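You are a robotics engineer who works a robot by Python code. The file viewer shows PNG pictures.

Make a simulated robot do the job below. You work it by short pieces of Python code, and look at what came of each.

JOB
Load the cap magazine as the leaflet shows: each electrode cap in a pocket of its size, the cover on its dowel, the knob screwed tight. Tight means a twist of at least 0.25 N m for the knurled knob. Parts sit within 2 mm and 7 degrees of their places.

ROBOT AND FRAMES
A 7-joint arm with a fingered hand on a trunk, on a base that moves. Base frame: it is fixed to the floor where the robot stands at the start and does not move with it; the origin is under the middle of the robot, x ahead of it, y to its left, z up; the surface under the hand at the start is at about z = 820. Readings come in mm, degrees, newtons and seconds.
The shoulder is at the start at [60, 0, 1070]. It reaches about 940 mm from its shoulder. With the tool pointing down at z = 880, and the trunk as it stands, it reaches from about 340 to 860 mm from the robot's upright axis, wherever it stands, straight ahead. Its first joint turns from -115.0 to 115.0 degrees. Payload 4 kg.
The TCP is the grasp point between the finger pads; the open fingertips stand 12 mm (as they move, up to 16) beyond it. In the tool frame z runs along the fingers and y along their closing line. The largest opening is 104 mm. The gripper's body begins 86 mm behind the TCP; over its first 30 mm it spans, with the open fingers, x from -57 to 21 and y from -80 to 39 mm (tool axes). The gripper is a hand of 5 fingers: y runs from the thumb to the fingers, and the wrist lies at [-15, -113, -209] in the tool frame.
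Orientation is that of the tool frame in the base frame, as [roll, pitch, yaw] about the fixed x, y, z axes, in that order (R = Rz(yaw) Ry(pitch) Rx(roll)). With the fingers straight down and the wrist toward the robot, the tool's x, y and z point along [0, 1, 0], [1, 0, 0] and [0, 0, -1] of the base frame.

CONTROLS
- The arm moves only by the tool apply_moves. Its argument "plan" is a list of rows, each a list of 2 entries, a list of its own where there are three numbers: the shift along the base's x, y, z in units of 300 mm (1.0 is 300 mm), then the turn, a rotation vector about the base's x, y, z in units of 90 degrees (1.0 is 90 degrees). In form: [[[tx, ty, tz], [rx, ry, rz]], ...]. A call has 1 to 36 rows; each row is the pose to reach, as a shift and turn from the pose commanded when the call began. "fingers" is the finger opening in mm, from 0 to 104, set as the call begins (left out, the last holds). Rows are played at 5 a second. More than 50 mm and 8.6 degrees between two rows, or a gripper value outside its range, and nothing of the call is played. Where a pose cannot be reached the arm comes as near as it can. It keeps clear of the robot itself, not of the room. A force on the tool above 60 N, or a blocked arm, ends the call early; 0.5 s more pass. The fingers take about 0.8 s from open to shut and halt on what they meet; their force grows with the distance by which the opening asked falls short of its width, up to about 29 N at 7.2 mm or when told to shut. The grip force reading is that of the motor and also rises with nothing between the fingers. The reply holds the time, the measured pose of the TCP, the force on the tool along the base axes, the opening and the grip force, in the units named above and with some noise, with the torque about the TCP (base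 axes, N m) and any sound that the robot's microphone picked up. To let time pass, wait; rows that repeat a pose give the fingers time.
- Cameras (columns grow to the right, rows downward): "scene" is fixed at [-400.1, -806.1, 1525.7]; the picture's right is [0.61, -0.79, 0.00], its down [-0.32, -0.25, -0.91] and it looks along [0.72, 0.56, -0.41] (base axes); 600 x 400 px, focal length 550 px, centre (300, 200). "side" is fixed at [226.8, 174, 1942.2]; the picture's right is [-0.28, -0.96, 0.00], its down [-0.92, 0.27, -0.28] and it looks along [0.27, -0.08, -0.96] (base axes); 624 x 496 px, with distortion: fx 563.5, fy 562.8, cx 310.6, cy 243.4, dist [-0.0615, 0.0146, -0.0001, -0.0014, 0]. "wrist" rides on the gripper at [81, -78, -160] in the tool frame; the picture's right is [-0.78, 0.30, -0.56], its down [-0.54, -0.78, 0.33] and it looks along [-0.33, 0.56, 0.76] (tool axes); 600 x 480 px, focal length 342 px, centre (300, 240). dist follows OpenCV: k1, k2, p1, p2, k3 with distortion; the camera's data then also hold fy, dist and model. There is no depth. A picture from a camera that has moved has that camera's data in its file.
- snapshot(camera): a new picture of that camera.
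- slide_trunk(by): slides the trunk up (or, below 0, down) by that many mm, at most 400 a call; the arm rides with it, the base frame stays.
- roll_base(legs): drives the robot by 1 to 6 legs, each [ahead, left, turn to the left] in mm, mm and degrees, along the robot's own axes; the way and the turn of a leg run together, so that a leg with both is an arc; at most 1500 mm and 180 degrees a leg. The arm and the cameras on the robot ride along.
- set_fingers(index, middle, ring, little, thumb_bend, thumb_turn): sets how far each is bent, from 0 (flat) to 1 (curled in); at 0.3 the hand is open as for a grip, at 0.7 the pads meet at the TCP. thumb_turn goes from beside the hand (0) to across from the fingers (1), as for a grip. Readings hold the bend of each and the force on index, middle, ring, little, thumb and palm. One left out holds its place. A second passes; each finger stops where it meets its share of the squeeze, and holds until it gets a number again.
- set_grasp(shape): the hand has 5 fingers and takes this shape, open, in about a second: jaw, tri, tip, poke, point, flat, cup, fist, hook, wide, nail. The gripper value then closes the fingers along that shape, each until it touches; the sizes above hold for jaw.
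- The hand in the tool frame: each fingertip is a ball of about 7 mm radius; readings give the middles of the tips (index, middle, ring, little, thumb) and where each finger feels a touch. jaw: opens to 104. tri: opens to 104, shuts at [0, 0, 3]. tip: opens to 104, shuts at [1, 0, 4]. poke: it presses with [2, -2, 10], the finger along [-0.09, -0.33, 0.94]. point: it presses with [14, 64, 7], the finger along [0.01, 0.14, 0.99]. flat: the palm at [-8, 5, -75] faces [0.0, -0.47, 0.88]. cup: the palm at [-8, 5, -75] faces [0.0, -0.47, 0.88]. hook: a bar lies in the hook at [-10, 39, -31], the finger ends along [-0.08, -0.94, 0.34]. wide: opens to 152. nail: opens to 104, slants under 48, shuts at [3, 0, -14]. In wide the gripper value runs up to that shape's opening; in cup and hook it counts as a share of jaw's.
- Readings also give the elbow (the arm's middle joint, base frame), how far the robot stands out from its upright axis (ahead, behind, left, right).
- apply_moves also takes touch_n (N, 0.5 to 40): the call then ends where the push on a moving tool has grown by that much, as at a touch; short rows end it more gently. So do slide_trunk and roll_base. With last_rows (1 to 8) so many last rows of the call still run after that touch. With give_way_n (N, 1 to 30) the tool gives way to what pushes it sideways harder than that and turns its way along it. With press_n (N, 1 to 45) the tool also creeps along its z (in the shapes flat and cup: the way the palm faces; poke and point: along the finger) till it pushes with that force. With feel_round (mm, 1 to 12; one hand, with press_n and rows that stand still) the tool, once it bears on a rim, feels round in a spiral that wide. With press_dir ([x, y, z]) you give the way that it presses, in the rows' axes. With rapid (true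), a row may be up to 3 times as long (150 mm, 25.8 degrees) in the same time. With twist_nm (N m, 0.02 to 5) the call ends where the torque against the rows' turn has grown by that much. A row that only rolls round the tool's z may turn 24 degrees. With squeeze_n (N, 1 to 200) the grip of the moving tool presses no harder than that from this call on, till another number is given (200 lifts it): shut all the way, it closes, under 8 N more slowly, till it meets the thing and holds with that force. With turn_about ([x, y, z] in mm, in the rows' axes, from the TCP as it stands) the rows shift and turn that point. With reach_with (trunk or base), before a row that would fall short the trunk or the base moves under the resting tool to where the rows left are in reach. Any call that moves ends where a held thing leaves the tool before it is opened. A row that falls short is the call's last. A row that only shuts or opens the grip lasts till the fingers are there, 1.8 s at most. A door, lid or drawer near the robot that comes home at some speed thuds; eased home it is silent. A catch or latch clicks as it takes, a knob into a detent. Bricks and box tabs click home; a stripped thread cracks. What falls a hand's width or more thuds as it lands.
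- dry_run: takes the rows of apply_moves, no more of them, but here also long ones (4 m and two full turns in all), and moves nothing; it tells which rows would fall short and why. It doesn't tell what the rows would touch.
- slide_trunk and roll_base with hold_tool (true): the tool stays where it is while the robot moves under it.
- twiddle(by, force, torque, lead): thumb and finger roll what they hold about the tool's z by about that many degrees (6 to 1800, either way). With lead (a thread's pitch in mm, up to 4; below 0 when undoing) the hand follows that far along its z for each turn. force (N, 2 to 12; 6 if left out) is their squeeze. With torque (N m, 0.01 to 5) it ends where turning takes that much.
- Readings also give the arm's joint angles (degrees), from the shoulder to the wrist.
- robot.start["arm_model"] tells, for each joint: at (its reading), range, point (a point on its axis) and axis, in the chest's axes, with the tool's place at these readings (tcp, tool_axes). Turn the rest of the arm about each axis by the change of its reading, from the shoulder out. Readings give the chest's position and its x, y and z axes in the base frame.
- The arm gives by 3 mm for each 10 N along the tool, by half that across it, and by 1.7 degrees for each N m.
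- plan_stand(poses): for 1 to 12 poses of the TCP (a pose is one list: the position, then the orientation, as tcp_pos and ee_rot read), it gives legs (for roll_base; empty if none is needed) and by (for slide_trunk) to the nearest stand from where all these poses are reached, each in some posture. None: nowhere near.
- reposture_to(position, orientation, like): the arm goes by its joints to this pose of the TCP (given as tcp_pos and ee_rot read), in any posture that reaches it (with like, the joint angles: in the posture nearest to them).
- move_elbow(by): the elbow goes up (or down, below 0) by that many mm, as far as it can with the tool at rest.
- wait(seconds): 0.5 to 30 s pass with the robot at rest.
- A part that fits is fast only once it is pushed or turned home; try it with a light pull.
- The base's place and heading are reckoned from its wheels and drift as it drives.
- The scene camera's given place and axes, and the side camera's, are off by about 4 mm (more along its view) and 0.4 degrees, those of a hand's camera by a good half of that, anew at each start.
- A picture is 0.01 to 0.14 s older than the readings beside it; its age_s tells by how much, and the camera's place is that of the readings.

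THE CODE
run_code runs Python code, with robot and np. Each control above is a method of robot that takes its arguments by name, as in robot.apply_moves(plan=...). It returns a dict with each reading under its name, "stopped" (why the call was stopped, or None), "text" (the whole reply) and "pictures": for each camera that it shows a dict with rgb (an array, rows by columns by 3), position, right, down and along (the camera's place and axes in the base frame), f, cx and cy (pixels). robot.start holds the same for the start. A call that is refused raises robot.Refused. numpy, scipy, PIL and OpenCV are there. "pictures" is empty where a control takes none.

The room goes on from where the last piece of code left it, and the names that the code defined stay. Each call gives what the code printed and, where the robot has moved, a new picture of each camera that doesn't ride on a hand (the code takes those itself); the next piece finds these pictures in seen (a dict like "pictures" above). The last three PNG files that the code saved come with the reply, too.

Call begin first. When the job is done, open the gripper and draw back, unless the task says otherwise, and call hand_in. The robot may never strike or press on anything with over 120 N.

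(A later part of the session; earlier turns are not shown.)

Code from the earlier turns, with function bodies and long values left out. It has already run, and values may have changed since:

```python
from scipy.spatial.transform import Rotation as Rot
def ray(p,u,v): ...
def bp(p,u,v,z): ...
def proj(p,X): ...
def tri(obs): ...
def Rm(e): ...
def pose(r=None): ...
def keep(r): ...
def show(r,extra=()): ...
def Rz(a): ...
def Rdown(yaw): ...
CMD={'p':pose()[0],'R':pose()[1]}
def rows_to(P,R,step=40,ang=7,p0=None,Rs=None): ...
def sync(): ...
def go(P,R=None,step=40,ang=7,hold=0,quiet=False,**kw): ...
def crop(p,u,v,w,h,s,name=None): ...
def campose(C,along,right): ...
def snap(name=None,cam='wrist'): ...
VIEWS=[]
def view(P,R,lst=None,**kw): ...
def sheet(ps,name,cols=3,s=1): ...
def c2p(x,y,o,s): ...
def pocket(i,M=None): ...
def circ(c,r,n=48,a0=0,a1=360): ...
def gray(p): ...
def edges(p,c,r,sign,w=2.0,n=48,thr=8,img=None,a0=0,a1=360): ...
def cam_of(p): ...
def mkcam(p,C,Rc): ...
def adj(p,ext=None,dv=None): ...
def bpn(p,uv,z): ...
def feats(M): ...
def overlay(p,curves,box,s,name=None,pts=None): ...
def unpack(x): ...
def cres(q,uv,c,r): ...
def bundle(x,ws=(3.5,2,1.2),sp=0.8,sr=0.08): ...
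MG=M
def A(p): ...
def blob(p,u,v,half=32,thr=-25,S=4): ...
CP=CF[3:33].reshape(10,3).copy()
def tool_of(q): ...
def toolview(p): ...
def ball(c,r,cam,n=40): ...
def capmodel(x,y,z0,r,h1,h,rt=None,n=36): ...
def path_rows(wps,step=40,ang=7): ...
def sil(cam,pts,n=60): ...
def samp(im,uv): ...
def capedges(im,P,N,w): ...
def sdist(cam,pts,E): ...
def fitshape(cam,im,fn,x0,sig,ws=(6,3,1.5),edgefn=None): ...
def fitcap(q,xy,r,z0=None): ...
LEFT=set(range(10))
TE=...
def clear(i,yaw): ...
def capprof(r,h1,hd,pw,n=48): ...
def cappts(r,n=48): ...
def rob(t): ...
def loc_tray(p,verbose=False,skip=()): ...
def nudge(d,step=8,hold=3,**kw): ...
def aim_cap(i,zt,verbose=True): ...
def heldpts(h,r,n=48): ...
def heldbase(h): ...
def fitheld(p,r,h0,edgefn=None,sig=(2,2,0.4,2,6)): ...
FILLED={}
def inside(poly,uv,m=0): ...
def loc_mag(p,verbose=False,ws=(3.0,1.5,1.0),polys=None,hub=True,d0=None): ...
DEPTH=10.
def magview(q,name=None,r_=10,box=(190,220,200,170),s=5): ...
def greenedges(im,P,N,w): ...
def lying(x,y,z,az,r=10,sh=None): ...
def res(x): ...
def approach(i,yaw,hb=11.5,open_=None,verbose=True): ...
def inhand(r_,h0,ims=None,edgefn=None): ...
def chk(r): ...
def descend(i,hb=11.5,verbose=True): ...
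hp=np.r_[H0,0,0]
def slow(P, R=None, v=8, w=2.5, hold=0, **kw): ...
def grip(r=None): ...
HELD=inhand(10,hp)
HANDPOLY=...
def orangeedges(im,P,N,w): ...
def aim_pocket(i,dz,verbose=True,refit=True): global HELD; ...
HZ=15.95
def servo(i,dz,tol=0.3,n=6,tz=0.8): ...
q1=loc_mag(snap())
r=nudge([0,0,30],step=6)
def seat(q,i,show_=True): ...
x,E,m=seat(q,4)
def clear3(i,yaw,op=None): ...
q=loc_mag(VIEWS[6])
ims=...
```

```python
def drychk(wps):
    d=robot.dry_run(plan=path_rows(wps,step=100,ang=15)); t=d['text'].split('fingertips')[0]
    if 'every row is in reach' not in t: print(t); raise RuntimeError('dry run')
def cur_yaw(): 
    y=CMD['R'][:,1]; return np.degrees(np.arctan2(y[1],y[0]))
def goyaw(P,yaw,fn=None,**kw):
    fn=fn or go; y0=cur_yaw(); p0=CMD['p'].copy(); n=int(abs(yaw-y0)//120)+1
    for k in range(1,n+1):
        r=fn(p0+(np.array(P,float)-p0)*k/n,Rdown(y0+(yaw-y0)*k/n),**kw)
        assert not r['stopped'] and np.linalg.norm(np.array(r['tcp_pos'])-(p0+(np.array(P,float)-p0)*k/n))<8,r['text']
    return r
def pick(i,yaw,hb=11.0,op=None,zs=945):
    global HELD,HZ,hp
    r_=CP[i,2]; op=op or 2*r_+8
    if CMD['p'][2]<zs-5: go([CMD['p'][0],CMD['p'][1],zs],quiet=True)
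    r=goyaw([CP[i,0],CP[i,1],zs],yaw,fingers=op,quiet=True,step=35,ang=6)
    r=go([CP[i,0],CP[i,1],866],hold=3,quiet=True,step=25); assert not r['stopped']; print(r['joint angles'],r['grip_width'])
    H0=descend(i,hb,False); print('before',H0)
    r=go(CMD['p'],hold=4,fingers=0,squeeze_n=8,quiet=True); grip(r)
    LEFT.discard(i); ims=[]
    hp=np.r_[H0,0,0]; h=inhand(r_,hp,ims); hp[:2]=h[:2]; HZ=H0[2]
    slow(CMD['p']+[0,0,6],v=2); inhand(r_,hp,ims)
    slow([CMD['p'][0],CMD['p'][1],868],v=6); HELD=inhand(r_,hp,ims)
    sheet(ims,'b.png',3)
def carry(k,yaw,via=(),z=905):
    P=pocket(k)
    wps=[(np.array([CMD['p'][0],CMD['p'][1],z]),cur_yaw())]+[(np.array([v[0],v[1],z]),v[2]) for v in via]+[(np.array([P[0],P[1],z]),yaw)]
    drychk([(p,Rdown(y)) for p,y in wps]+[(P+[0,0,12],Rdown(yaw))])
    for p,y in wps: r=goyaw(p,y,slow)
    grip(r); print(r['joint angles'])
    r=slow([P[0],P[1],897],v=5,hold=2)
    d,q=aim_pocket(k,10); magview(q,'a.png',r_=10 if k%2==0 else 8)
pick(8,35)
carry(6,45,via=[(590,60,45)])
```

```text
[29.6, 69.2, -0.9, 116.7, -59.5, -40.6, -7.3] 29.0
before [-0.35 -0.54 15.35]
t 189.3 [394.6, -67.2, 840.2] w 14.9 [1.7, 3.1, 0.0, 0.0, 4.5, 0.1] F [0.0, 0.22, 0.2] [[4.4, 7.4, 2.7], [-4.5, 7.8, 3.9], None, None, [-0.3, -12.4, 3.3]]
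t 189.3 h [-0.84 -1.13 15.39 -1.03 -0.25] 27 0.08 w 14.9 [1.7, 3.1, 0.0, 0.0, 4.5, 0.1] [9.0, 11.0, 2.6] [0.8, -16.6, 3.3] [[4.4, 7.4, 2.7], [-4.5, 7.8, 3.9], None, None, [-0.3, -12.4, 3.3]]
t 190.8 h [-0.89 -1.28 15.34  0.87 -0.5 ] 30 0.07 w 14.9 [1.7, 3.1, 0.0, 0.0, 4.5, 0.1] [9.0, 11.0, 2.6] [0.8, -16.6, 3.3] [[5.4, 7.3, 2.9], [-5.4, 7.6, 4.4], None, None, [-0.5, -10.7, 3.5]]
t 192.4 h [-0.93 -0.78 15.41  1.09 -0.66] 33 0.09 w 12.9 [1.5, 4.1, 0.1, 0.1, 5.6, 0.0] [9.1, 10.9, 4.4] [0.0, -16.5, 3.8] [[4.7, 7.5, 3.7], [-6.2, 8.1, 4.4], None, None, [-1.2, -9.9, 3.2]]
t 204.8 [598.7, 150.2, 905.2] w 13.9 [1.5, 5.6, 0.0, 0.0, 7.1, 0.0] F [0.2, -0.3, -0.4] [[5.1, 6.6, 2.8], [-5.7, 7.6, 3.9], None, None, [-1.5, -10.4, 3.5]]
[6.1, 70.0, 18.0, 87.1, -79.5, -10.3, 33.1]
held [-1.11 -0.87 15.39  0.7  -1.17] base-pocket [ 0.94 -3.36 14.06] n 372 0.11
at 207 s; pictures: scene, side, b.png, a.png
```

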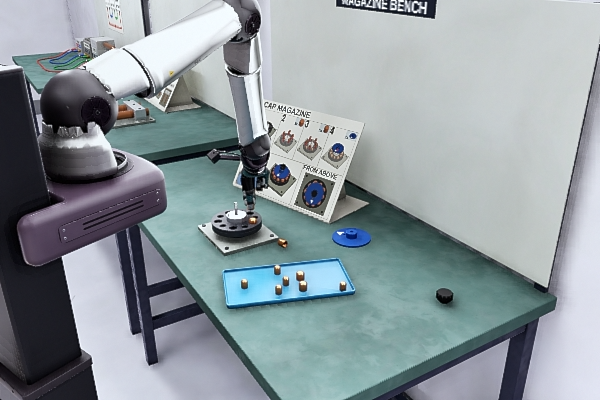

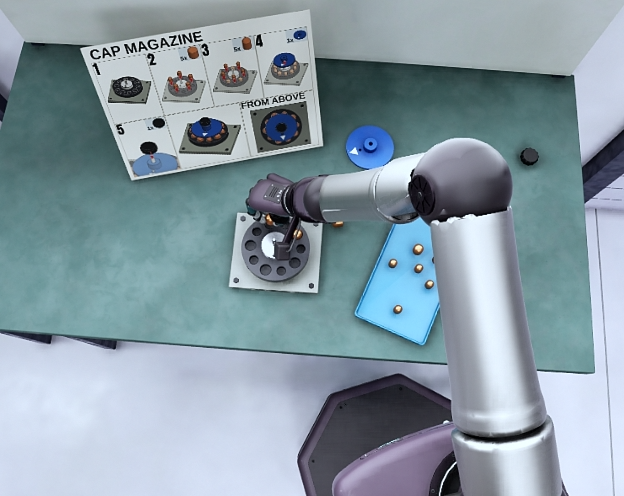

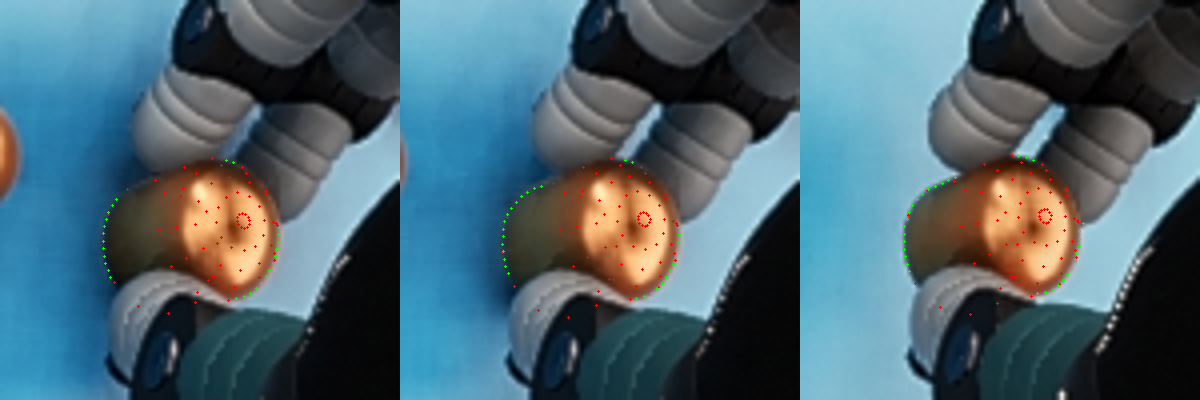

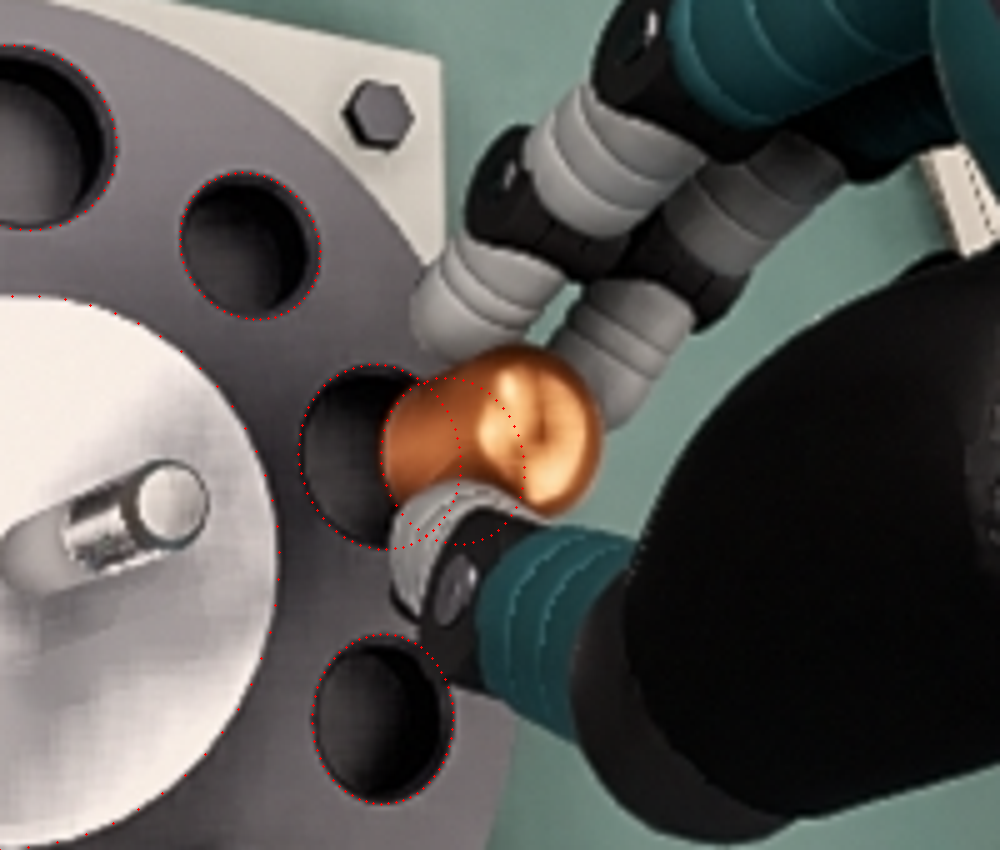

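```python
def servo(i,dz,tol=0.3,n=6,tz=0.8,refit=True):
    for k in range(n):
        d,q=aim_pocket(i,dz,refit=refit)
        if np.linalg.norm(d[:2])<tol and abs(d[2])<tz: break
        if k==n-1: break
        r=nudge(d,step=2.5,touch_n=2.5)
        if r['stopped']: break
    return d,q
def insert(k,op=None):
    r_=10 if k%2==0 else 8
    d,q=servo(k,6,0.8,3,1.5); d,q=servo(k,2,0.35,7,0.9,refit=False)
    assert np.linalg.norm(d[:2])<0.7
    i0=magview(q,None,r_,box=(230,260,100,90),s=5)
    T,Rt=tool_of(q)
    r=nudge([0,0,MG['z']+11.2-T[2]],step=0.8,touch_n=2.5,hold=2); grip(r)
    d,q=aim_pocket(k,-4,refit=False); i1=magview(q,None,r_,box=(230,260,100,90),s=5)
    T,Rt=tool_of(q); print('tool above disc',T[2]-MG['z'])
    sheet([i0,i1],'b.png',2)
    return T[2]-MG['z'],[i0,i1]
def release(k,ims,op=None):
    r_=10 if k%2==0 else 8
    r=go(CMD['p'],hold=4,fingers=op or 2*r_+2,quiet=True); grip(r)
    q1=loc_mag(snap()); ims.append(magview(q1,None,0,box=(230,260,100,90),s=5))
    r=nudge([0,0,20],step=4,touch_n=4); assert not r['stopped']
    r=nudge([0,0,45],step=15)
    FILLED[k]=r_
    q=loc_mag(snap()); x,E,m=seat(q,k); u,v=proj(q,pocket(k))
    ims.append(overlay(q,[m[::3]],(int(u)-50,int(v)-45,100,90),5,None,E)); sheet(ims,'b.png',4)
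hgt,ims=insert(6)
if hgt<HZ-2.2: release(6,ims)
```

```text
held [-1.1  -0.82 15.38  0.94 -1.01] base-pocket [ 0.91 -3.33 14.05] n 372 0.1
held [-1.04 -0.91 15.38 -0.76 -2.44] base-pocket [-0.41 -0.26  6.5 ] n 352 0.09
held [-1.04 -0.91 15.38 -0.76 -2.44] base-pocket [-0.41 -0.26  6.5 ] n 353 0.09
held [-1.04 -0.91 15.38 -0.76 -2.44] base-pocket [ 0.13 -0.3   1.94] n 347 0.11
time_s:212.7 | stopped:stopped in row 10: the force on the tool changed by as much as was asked; the commanded pose now lies on the row's line, as far along as the tool got | tcp_pos:[597.4, 154.0, 879.6] | ee_rot:[-180.0, -0.3, 134.9] | contact_force:[-1.0, -0.8, -0.4] | torque:[-0.01, 0.01, 0.03] | grip_width:12.9 | gripper_force:7.6 | finger forces:[2.6, 5.8, 0.1, 0.1, 7.5, 0.0]
t 212.7 [597.4, 154.0, 879.6] w 12.9 [2.6, 5.8, 0.1, 0.1, 7.5, 0.0] F [-0.21, -0.52, 2.05] [[4.5, 7.3, 4.6], [-5.8, 8.1, 4.4], None, None, [-1.3, -9.7, 2.5]]
held [-1.04 -0.91 15.38 -0.76 -2.44] base-pocket [ 0.51  0.14 -3.11] n 340 0.1
tool above disc 12.268092705283152
t 214.4 [597.8, 154.1, 879.8] w 19.0 [0.1, 0.0, 0.0, 0.0, 0.2, 0.0] F [-0.26, 0.02, 0.42] [None, None, None, None, [2.2, -23.5, 12.1]]
seat 6 [ 0.04  0.27 -7.89] 39 0.24
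at 218 s; pictures: scene, side, b.png
```

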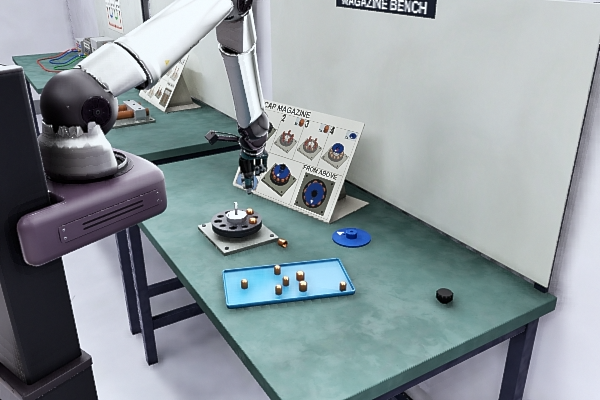

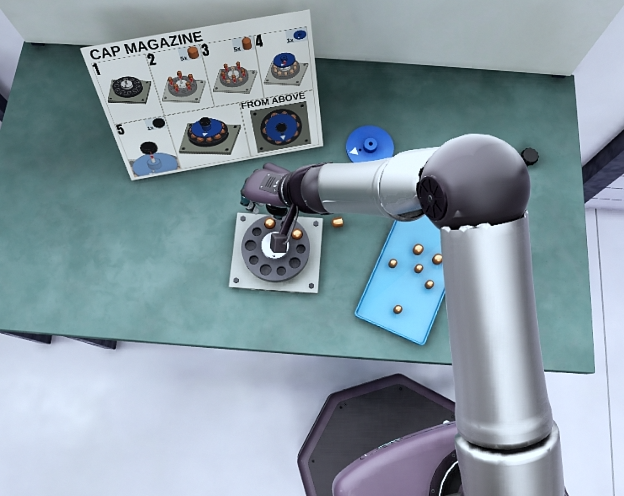

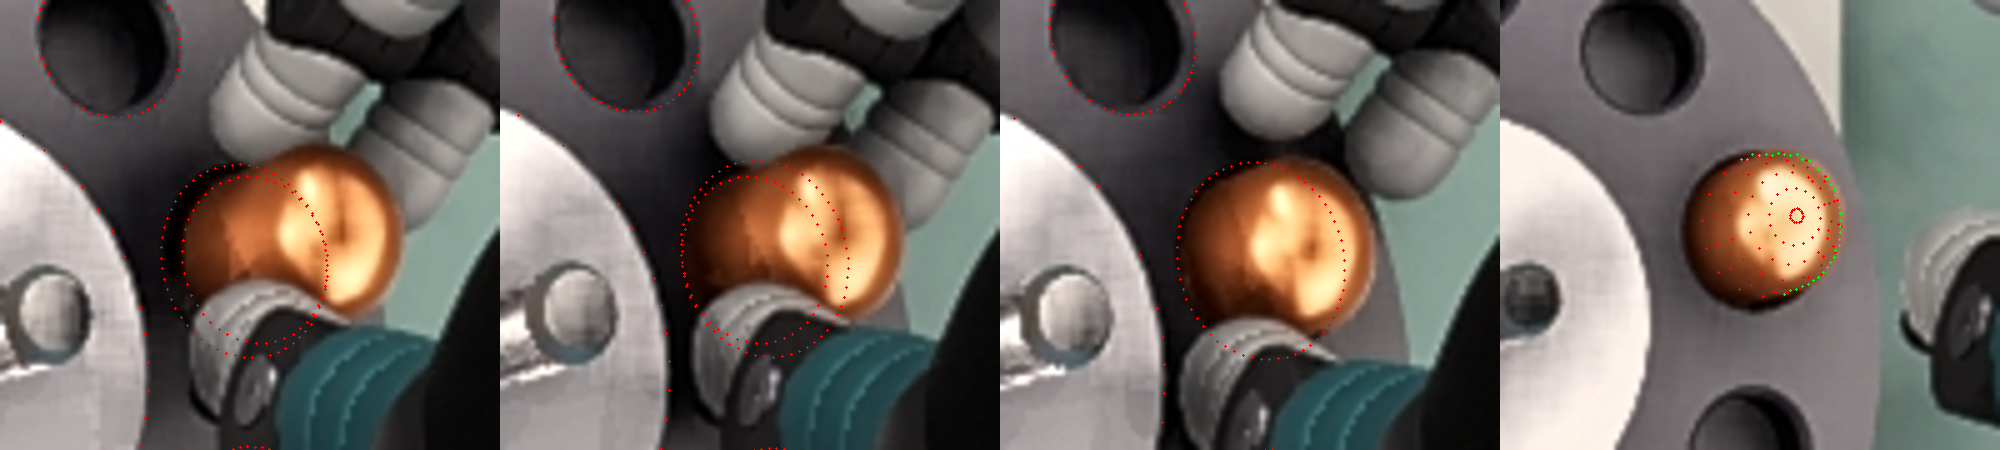

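```python
def seats(P,yaw,name='c.png'):
    goyaw(P,yaw,quiet=True,hold=2,step=35,ang=6)
    q=loc_mag(snap(),True); ms=[];Es=[]
    for i in sorted(FILLED):
        x,E,m=seat(q,i); ms.append(m[48::4]); Es.append(E)
    u,v=proj(q,[MG['cx'],MG['cy'],872]); overlay(q,ms,(int(u)-115,int(v)-115,230,230),4,name,np.vstack(Es))
    return q
q=seats([490,70,945],10)
pick(3,-30)
carry(2,-45,via=[(470,70,-45)])
```

```text
locmag 396 [ 0.62  0.55  0.12 -0.03  0.06  0.02] 0.122
seat 4 [ 0.    0.03 -8.97] 39 0.24
seat 6 [ 0.09  0.15 -7.53] 39 0.24
[2.9, 72.8, -18.3, 115.8, -2.6, -42.0, 29.4] 26.2
before [-0.04  0.2  15.63]
t 229.7 [440.3, -156.5, 839.5] w 12.7 [3.1, 3.2, 0.0, 0.1, 5.9, 0.0] F [-0.05, -0.11, 0.31] [[5.9, 7.3, 4.3], [-6.1, 7.7, 3.7], None, None, [-0.2, -9.3, 2.0]]
t 229.7 h [-0.09  0.88 15.53  0.19  1.84] 28 0.07 w 12.7 [3.1, 3.2, 0.0, 0.1, 5.9, 0.0] [9.1, 12.9, 4.5] [0.8, -15.2, 3.1] [[5.9, 7.3, 4.3], [-6.1, 7.7, 3.7], None, None, [-0.2, -9.3, 2.0]]
t 231.2 h [ 0.16  0.78 15.41  2.11  1.58] 31 0.06 w 11.6 [3.7, 4.1, 0.1, 0.0, 7.3, 0.0] [9.1, 11.8, 4.3] [0.8, -15.2, 3.1] [[6.7, 7.8, 4.0], [-5.4, 7.7, 4.4], None, None, [-0.4, -9.2, 2.8]]
t 232.8 h [ 0.06  0.89 15.56  1.46  0.78] 33 0.05 w 11.6 [3.6, 4.1, 0.0, 0.1, 7.3, 0.0] [9.1, 11.8, 4.3] [0.8, -15.2, 3.1] [[7.2, 7.4, 3.1], [-5.6, 8.4, 4.2], None, None, [0.2, -8.9, 2.3]]
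t 245.3 [505.8, 128.3, 906.5] w 11.4 [4.0, 4.4, 0.0, 0.1, 7.2, 0.1] F [0.1, 0.6, -0.6] [[5.8, 8.0, 4.1], [-6.8, 7.6, 3.6], None, None, [-1.8, -9.3, 3.1]]
[-72.2, 87.1, -54.1, 100.9, 66.4, 20.6, 39.1]
held [-0.19  0.57 15.64  2.19  2.58] base-pocket [ 0.67 -0.75 14.03] n 309 0.1
at 247 s; pictures: scene, side, c.png, b.png, a.png
```

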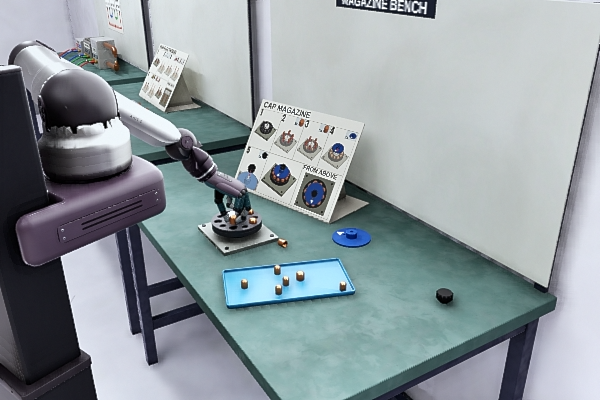

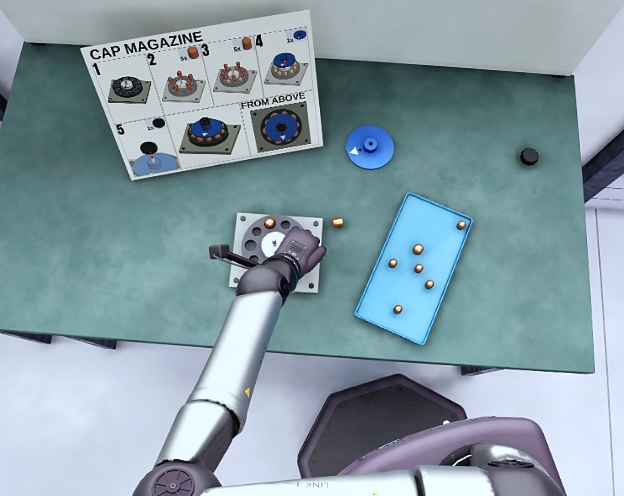

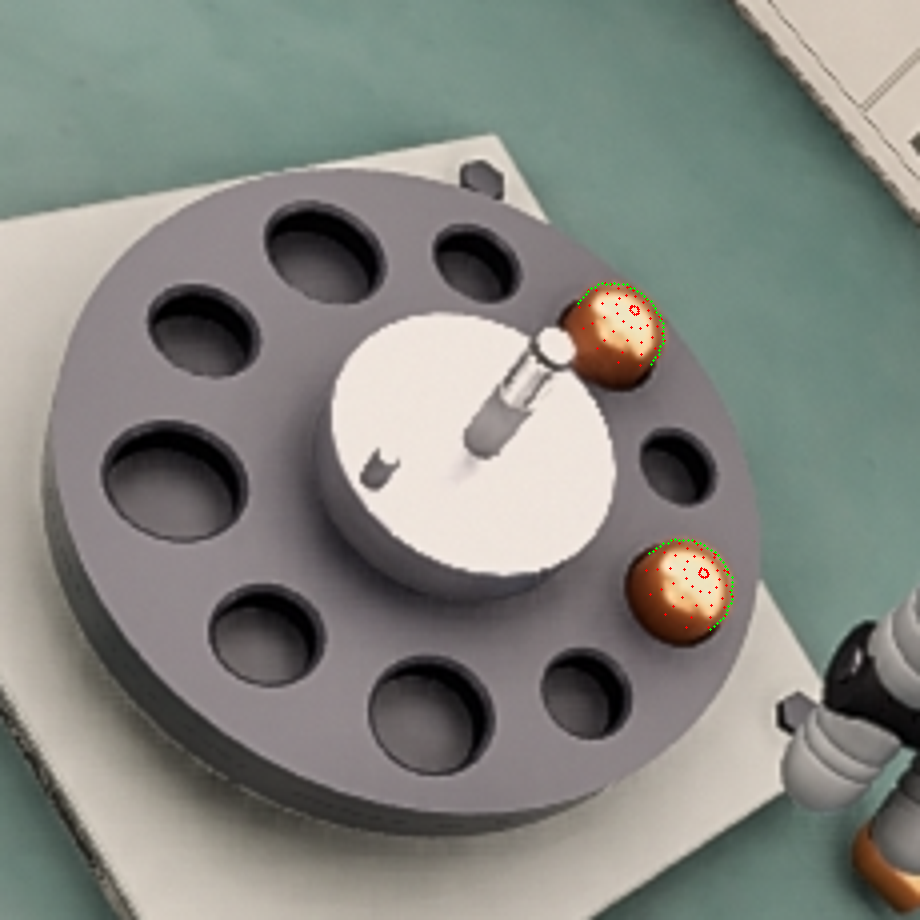

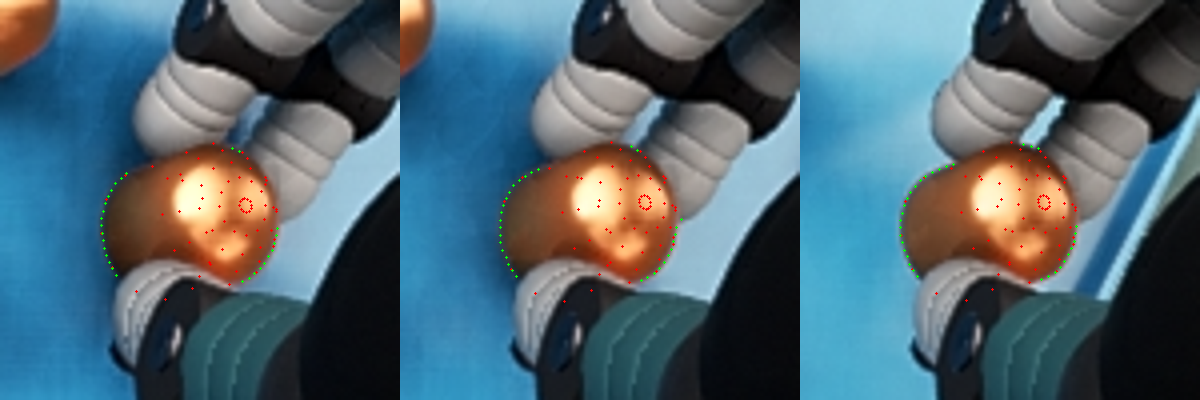

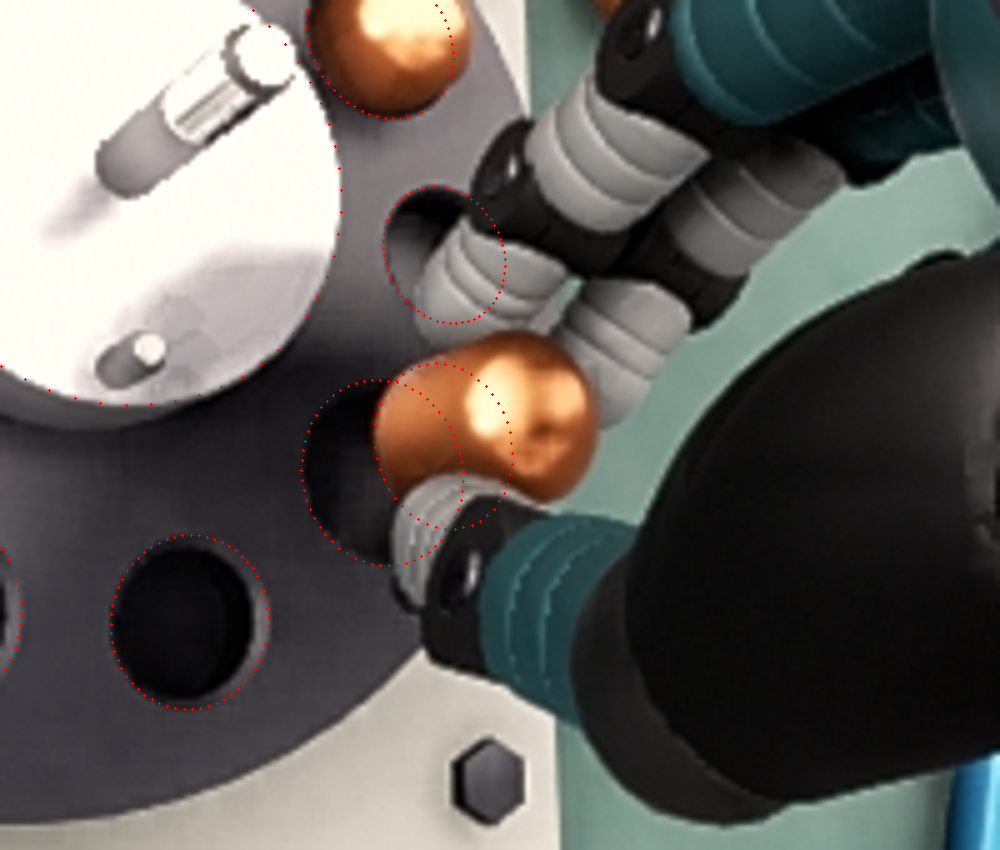

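```python
hgt,ims=insert(2)
if hgt<HZ-2.2: release(2,ims)
```

```text
held [-0.21  0.62 15.65  2.81  3.17] base-pocket [ 0.68 -0.63 14.04] n 310 0.1
held [-0.13  0.62 15.66  2.42  2.52] base-pocket [0.16 1.14 6.45] n 284 0.09
held [-0.12  0.64 15.66  2.35  2.13] base-pocket [-0.4  -0.83  5.87] n 287 0.09
held [-0.12  0.64 15.66  2.35  2.13] base-pocket [-0.4  -0.82  5.88] n 286 0.09
held [-0.12  0.64 15.66  2.35  2.13] base-pocket [0.38 0.38 2.89] n 285 0.09
held [-0.12  0.64 15.66  2.35  2.13] base-pocket [ 0.36 -0.58  1.99] n 287 0.09
held [-0.12  0.64 15.66  2.35  2.13] base-pocket [-0.4   0.25  1.49] n 288 0.09
held [-0.12  0.64 15.66  2.35  2.13] base-pocket [-0.35 -0.66  1.48] n 284 0.1
held [-0.12  0.64 15.66  2.35  2.13] base-pocket [0.54 0.33 1.72] n 285 0.1
held [-0.12  0.64 15.66  2.35  2.13] base-pocket [-0.09  0.22  1.88] n 287 0.09
time_s:257.9 | stopped:stopped in row 9: the force on the tool changed by as much as was asked; the commanded pose now lies on the row's line, as far along as the tool got | tcp_pos:[506.3, 128.3, 879.8] | ee_rot:[180.0, 0.2, 45.1] | contact_force:[0.2, -0.1, -0.4] | torque:[0.03, -0.02, -0.01] | grip_width:11.9 | gripper_force:7.8 | finger forces:[3.4, 3.5, 0.1, 0.0, 6.5, 0.1]
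t 257.9 [506.3, 128.3, 879.8] w 11.9 [3.4, 3.5, 0.1, 0.0, 6.5, 0.1] F [0.2, -0.1, -0.4] [[6.5, 7.6, 3.9], [-6.2, 8.0, 3.8], None, None, [0.7, -10.0, 2.7]]
held [-0.12  0.64 15.66  2.35  2.13] base-pocket [-0.38  0.79 -3.09] n 285 0.09
tool above disc 12.556222474450351
t 259.9 [506.4, 128.3, 880.0] w 22.0 [0.1, 0.0, 0.0, 0.0, 0.0, 0.0] F [0.05, 0.0, -0.26] None
seat 2 [-0.24  0.07 -8.61] 39 0.02
at 263 s; pictures: scene, side, b.png
```

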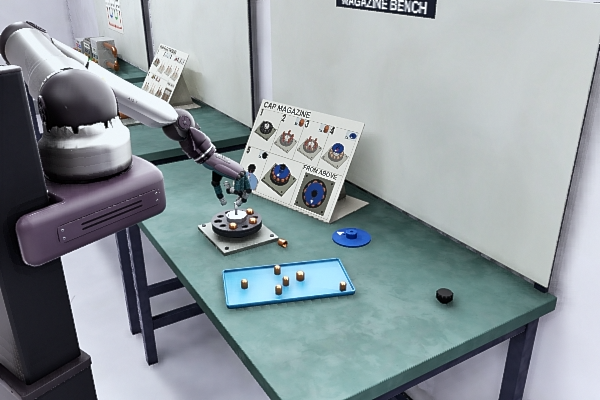

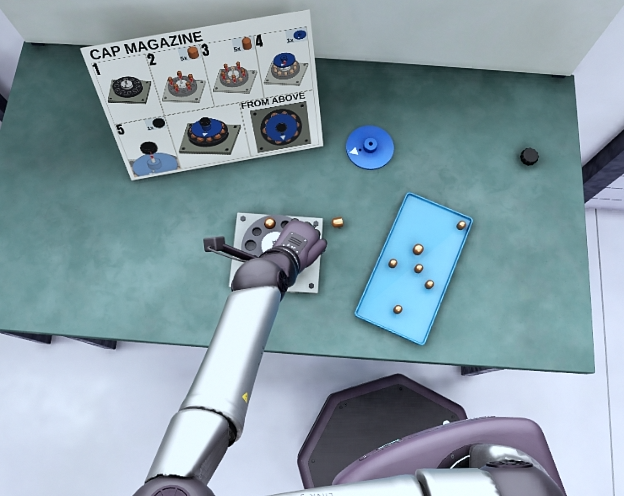

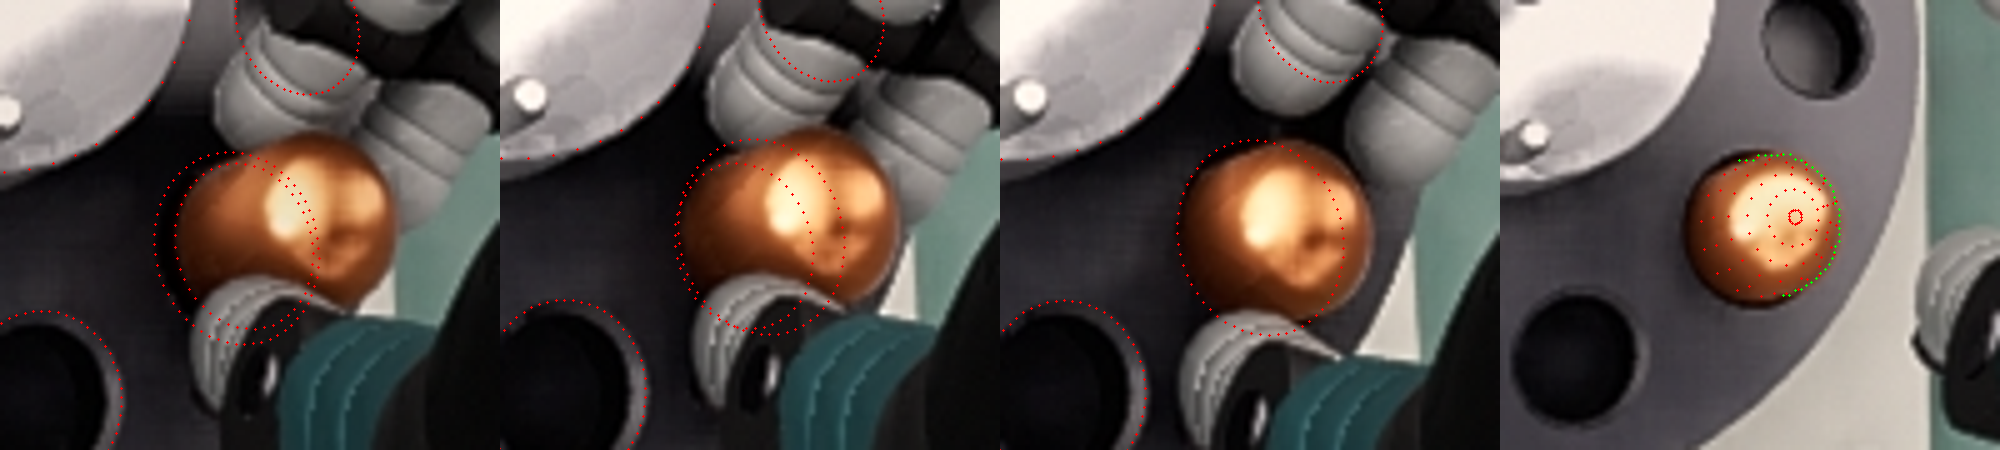

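```python
def servo(i,dz,tol=0.3,n=6,tz=0.8,refit=True):
    for k in range(n):
        d,q=aim_pocket(i,dz,refit=refit)
        if np.linalg.norm(d[:2])<tol and abs(d[2])<tz: break
        if k==n-1: break
        if np.linalg.norm(d[:2])<1.5: d[:2]*=0.6
        if abs(d[2])<tz: d[2]=0
        r=nudge(d,step=2.5,touch_n=2.5)
        if r['stopped']: break
    return d,q
P=pocket(0)
drychk([(np.array([471,-125,945]),Rdown(-72)),(np.array([471,-125,841]),Rdown(-72)),(np.array([471,-125,905]),Rdown(-72)),(np.array([460,110,905]),Rdown(-100)),(np.array([470,190,905]),Rdown(-116)),(P+[0,0,38],Rdown(-116)),(P+[0,0,12],Rdown(-116))])
pick(2,-72)
carry(0,-116,via=[(455,110,-100),(470,190,-116)])
```

```text
[-28.1, 79.5, -34.1, 104.9, 83.8, -3.5, 9.0] 27.7
before [-0.06  0.31 15.48]
t 275.0 [469.9, -123.9, 840.0] w 10.9 [2.8, 5.2, 0.0, 0.0, 6.9, 0.0] F [0.0, -0.08, 0.53] [[6.4, 7.0, 4.2], [-5.8, 7.3, 4.6], None, None, [0.4, -9.6, 3.2]]
t 275.0 h [ 0.29 -0.55 15.49  0.4  -0.07] 23 0.05 w 10.9 [2.8, 5.2, 0.0, 0.0, 6.9, 0.0] [7.2, 11.1, 3.7] [1.6, -16.2, 4.0] [[6.4, 7.0, 4.2], [-5.8, 7.3, 4.6], None, None, [0.4, -9.6, 3.2]]
t 276.5 h [ 0.43 -0.67 15.41  1.92  0.03] 32 0.09 w 10.9 [2.8, 5.4, 0.0, 0.1, 8.0, 0.0] [9.8, 11.1, 4.1] [1.6, -16.2, 4.0] [[7.2, 7.3, 4.0], [-5.4, 7.6, 3.9], None, None, [0.6, -10.3, 2.6]]
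t 278.3 h [-0.29 -0.63 15.6   1.31 -1.43] 32 0.05 w 10.8 [2.5, 5.6, 0.1, 0.0, 7.9, 0.1] [9.8, 11.1, 4.1] [0.2, -16.0, 3.9] [[5.9, 5.8, 3.4], [-7.3, 7.1, 4.5], None, None, [0.5, -9.8, 3.5]]
t 292.8 [507.9, 185.2, 905.4] w 12.1 [2.6, 6.4, 0.0, 0.0, 8.0, 0.0] F [-0.1, -0.6, -0.2] [[6.1, 6.7, 4.3], [-7.1, 6.9, 3.6], None, None, [1.3, -9.9, 2.9]]
[-62.2, 97.8, -67.4, 64.0, 53.4, 83.7, 122.3]
held [-0.37 -1.33 15.51 -1.55  0.46] base-pocket [-0.51 -0.97 13.7 ] n 279 0.1
at 295 s; pictures: scene, side, b.png, a.png
```

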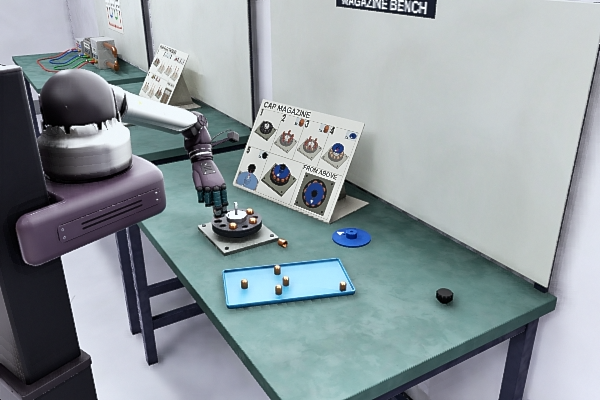

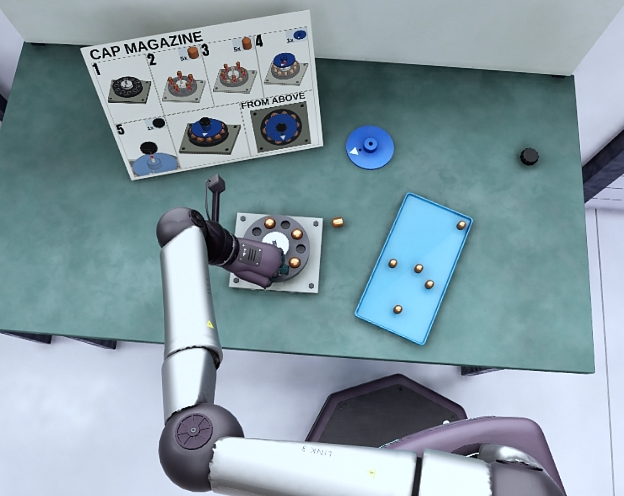

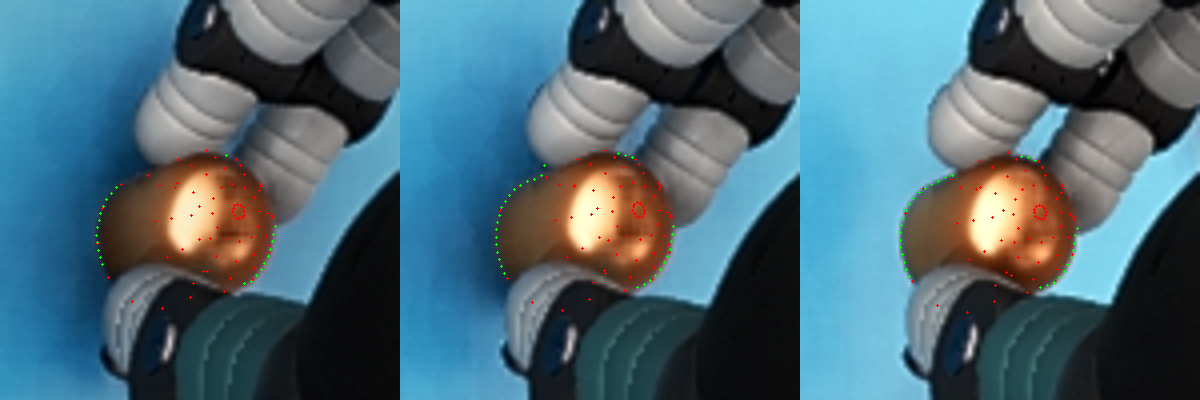

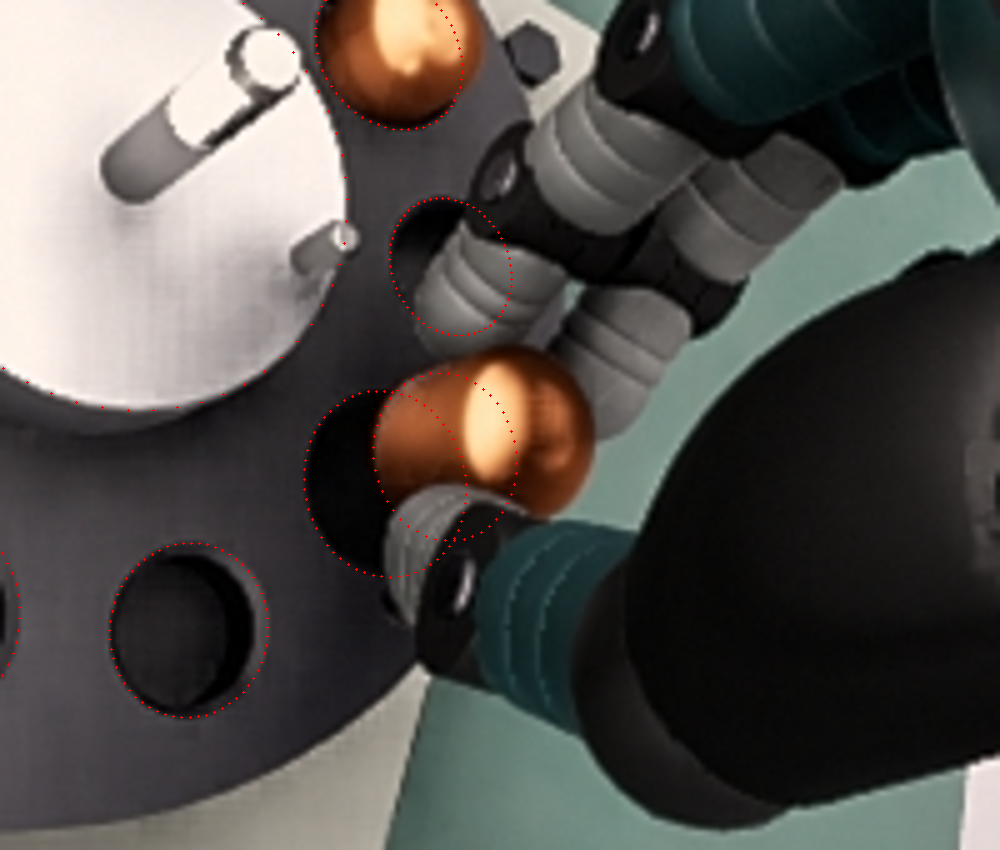

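```python
def insert(k,op=None):
    r_=10 if k%2==0 else 8
    d,q=servo(k,6,0.8,3,1.5); d,q=servo(k,2,0.45,7,0.9,refit=False)
    assert np.linalg.norm(d[:2])<0.7
    i0=magview(q,None,r_,box=(230,260,100,90),s=4)
    T,Rt=tool_of(q)
    r=nudge([0,0,MG['z']+11.4-T[2]],step=0.8,touch_n=2.5,hold=2); grip(r)
    d,q=aim_pocket(k,-4,refit=False); i1=magview(q,None,r_,box=(230,260,100,90),s=4)
    T,Rt=tool_of(q); print('tool above disc',T[2]-MG['z'])
    sheet([i0,i1],'b.png',2)
    return T[2]-MG['z'],[i0,i1]
def release(k,ims,op=None):
    r_=10 if k%2==0 else 8
    r=go(CMD['p'],hold=4,fingers=op or 2*r_+2,quiet=True); grip(r)
    q1=loc_mag(snap()); ims.append(magview(q1,None,0,box=(230,260,100,90),s=4))
    r=nudge([0,0,20],step=4,touch_n=4); assert not r['stopped']
    r=nudge([0,0,45],step=15)
    FILLED[k]=r_
    q=loc_mag(snap()); x,E,m=seat(q,k); u,v=proj(q,pocket(k))
    ims.append(overlay(q,[m[::3]],(int(u)-50,int(v)-45,100,90),4,None,E)); sheet(ims,'b.png',4)
hgt,ims=insert(0)
if hgt<HZ-2.2: release(0,ims)
```

```text
held [-0.33 -1.45 15.51 -2.47  0.47] base-pocket [-0.51 -1.04 13.71] n 279 0.1
held [-0.33 -1.31 15.5  -2.92 -0.47] base-pocket [-0.47  0.18  5.75] n 264 0.11
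held [-0.33 -1.31 15.5  -2.92 -0.47] base-pocket [-0.47  0.18  5.75] n 264 0.1
held [-0.33 -1.31 15.5  -2.92 -0.47] base-pocket [-0.24  0.72  2.55] n 260 0.11
held [-0.33 -1.31 15.5  -2.92 -0.47] base-pocket [-0.22 -0.4   2.54] n 265 0.11
held [-0.33 -1.31 15.5  -2.92 -0.47] base-pocket [-0.23 -0.36  2.52] n 267 0.1
t 301.7 [510.1, 185.3, 881.5] w 12.2 [2.5, 6.6, 0.0, 0.0, 8.1, 0.0] F [0.38, 0.27, 0.02] [[6.1, 7.0, 4.0], [-6.9, 7.3, 2.9], None, None, [0.1, -10.2, 3.0]]
held [-0.33 -1.31 15.5  -2.92 -0.47] base-pocket [-0.11 -0.2  -2.54] n 256 0.12
tool above disc 12.94062117511237
t 304.0 [509.9, 185.5, 880.1] w 20.9 [0.0, 0.0, 0.0, 0.0, 0.2, 0.0] F [-0.15, -0.06, -0.11] None
seat 0 [ 0.03  0.18 -8.35] 40 0.13
at 307 s; pictures: scene, side, b.png
```

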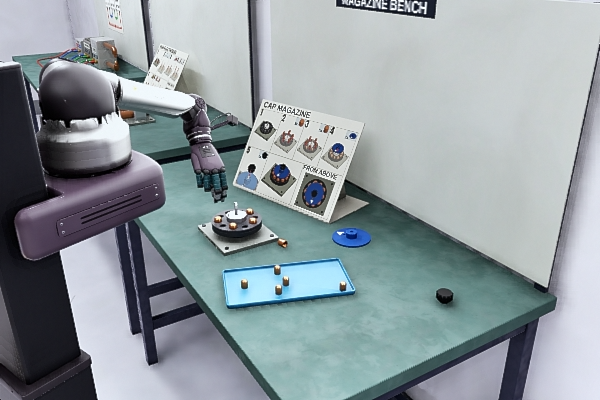

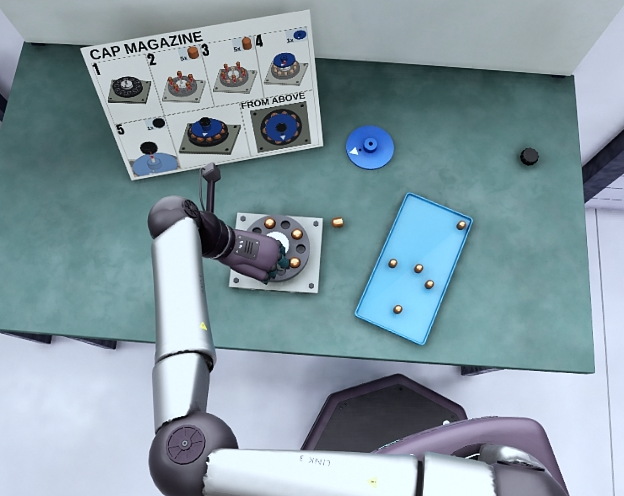

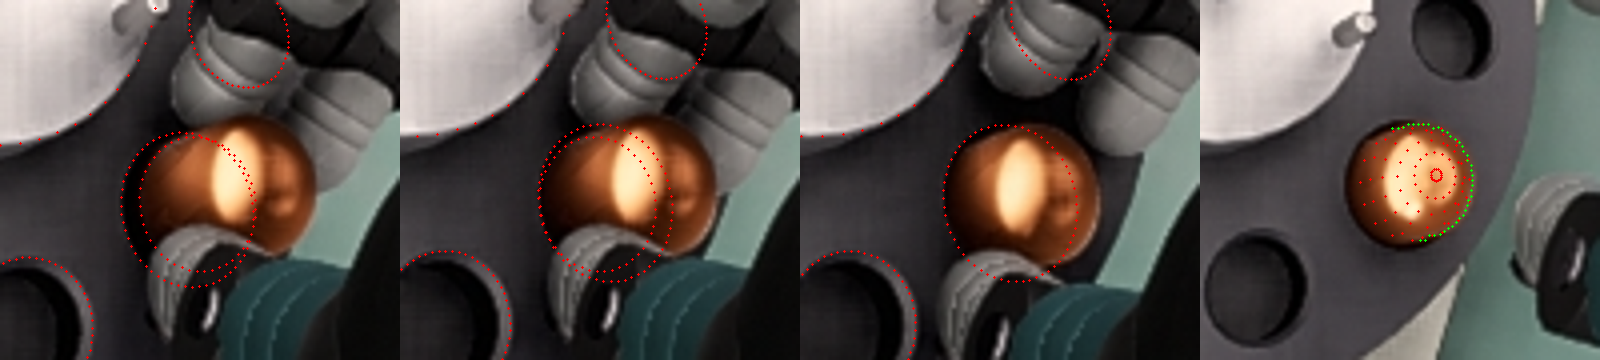

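```python
r=go([480,110,965],Rdown(-90),quiet=True)
goyaw([620,-10,950],-5.5,quiet=True,step=35,ang=6)
r=keep(robot.set_grasp(shape='tip')); print(r['joint angles'])
def Rlean(yaw,phi):
    R=Rdown(yaw); Rl=Rot.from_rotvec(R[:,1]*phi,degrees=True).as_matrix()@R
    return Rl if (Rl[2,0]<0)==(phi>0) else Rot.from_rotvec(-R[:,1]*phi,degrees=True).as_matrix()@R
print(Rlean(-5.5,30))
Rl=Rlean(-5.5,-38)
drychk([(np.array([625,0,880]),Rl),(np.array([625,0,830]),Rl),(np.array([590,5,840]),Rlean(-5.5,0)),(np.array([574,14,834]),Rlean(-5.5,32))])
r=go([625,0,885],Rl,fingers=18,ang=5,step=20); print(r['joint angles'])
r=go([625,0,824],step=2,touch_n=1.5); print(r['text'])
q=snap('w.png'); sc=snap(cam='scene'); crop(sc,300,215,130,100,7,'a.png')
r=nudge([0,0,40],step=8)
```

```text
[3.0, 60.9, 1.2, 96.2, 10.4, -14.6, -8.2]
[[ 0.08  1.   -0.05]
 [ 0.86 -0.1  -0.5 ]
 [-0.5   0.   -0.87]]
time_s:316.0 | stopped:None | tcp_pos:[622.9, -1.8, 885.8] | ee_rot:[179.8, -38.3, 84.5] | contact_force:[0.7, 0.7, 0.0] | torque:[-0.01, 0.0, 0.03] | grip_width:16.4 | gripper_force:0.1 | finger forces:[0.0, 0.0, 0.1, 0.1, 0.0, 0.0]
[53.8, 98.7, 52.2, 81.8, -30.0, 0.8, -12.7]
time_s:322.4 | stopped:stopped in row 29: the force on the tool changed by as much as was asked; the commanded pose now lies on the row's line, as far along as the tool got | tcp_pos:[623.5, -1.9, 832.2] | ee_rot:[180.0, -38.2, 84.4] | contact_force:[-0.4, -0.4, 0.2] | torque:[0.02, -0.02, -0.01] | grip_width:17.7 | gripper_force:0.2 | finger forces:[0.1, 0.0, 0.0, 0.0, 0.2, 0.1]
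time_s: 322.4
tcp_pos: [623.5, -1.9, 832.2]
ee_rot: [180.0, -38.2, 84.4]
contact_force: [-0.4, -0.4, 0.2]
torque: [0.02, -0.02, -0.01]
grip_width: 17.7
gripper_force: 0.2
shape: tip
bend: [0.62, 0.93, 0.95, 0.96, 0.63, 1.0]
finger forces: [0.1, 0.0, 0.0, 0.0, 0.2, 0.1]
fingertips: [[0.1, 16.3, 4.4], [-9.3, -3.2, -46.8], [-25.2, -6.7, -56.2], [-36.0, -7.7, -61.8], [-0.4, -17.0, 2.7]]
joint angles: [54.0, 108.3, 54.9, 74.2, -33.6, 3.2, -17.4]
elbow: [254.7, -268.2, 1202.7]
joints allow a turn about the tool's z of: [140.0, 0.0]
trunk travel left (down, up): [-893.0, 97.0]
robot x, y, heading: [-0.1, 0.5, -0.1]
stands out: [665.0, 276.0, 276.0, 341.0]
chest position: [1.8, 0.1, 1312.8]
chest axes: [[1.0, 0.0, -0.0016], [0.0, 1.0, 0.0004], [0.0016, -0.0004, 1.0]]
stopped in row 29: the force on the tool changed by as much as was asked; the commanded pose now lies on the row's line, as far along as the tool got
crop origin 235 165 scale 7
at 325 s; pictures: scene, side, w.png, a.png
```

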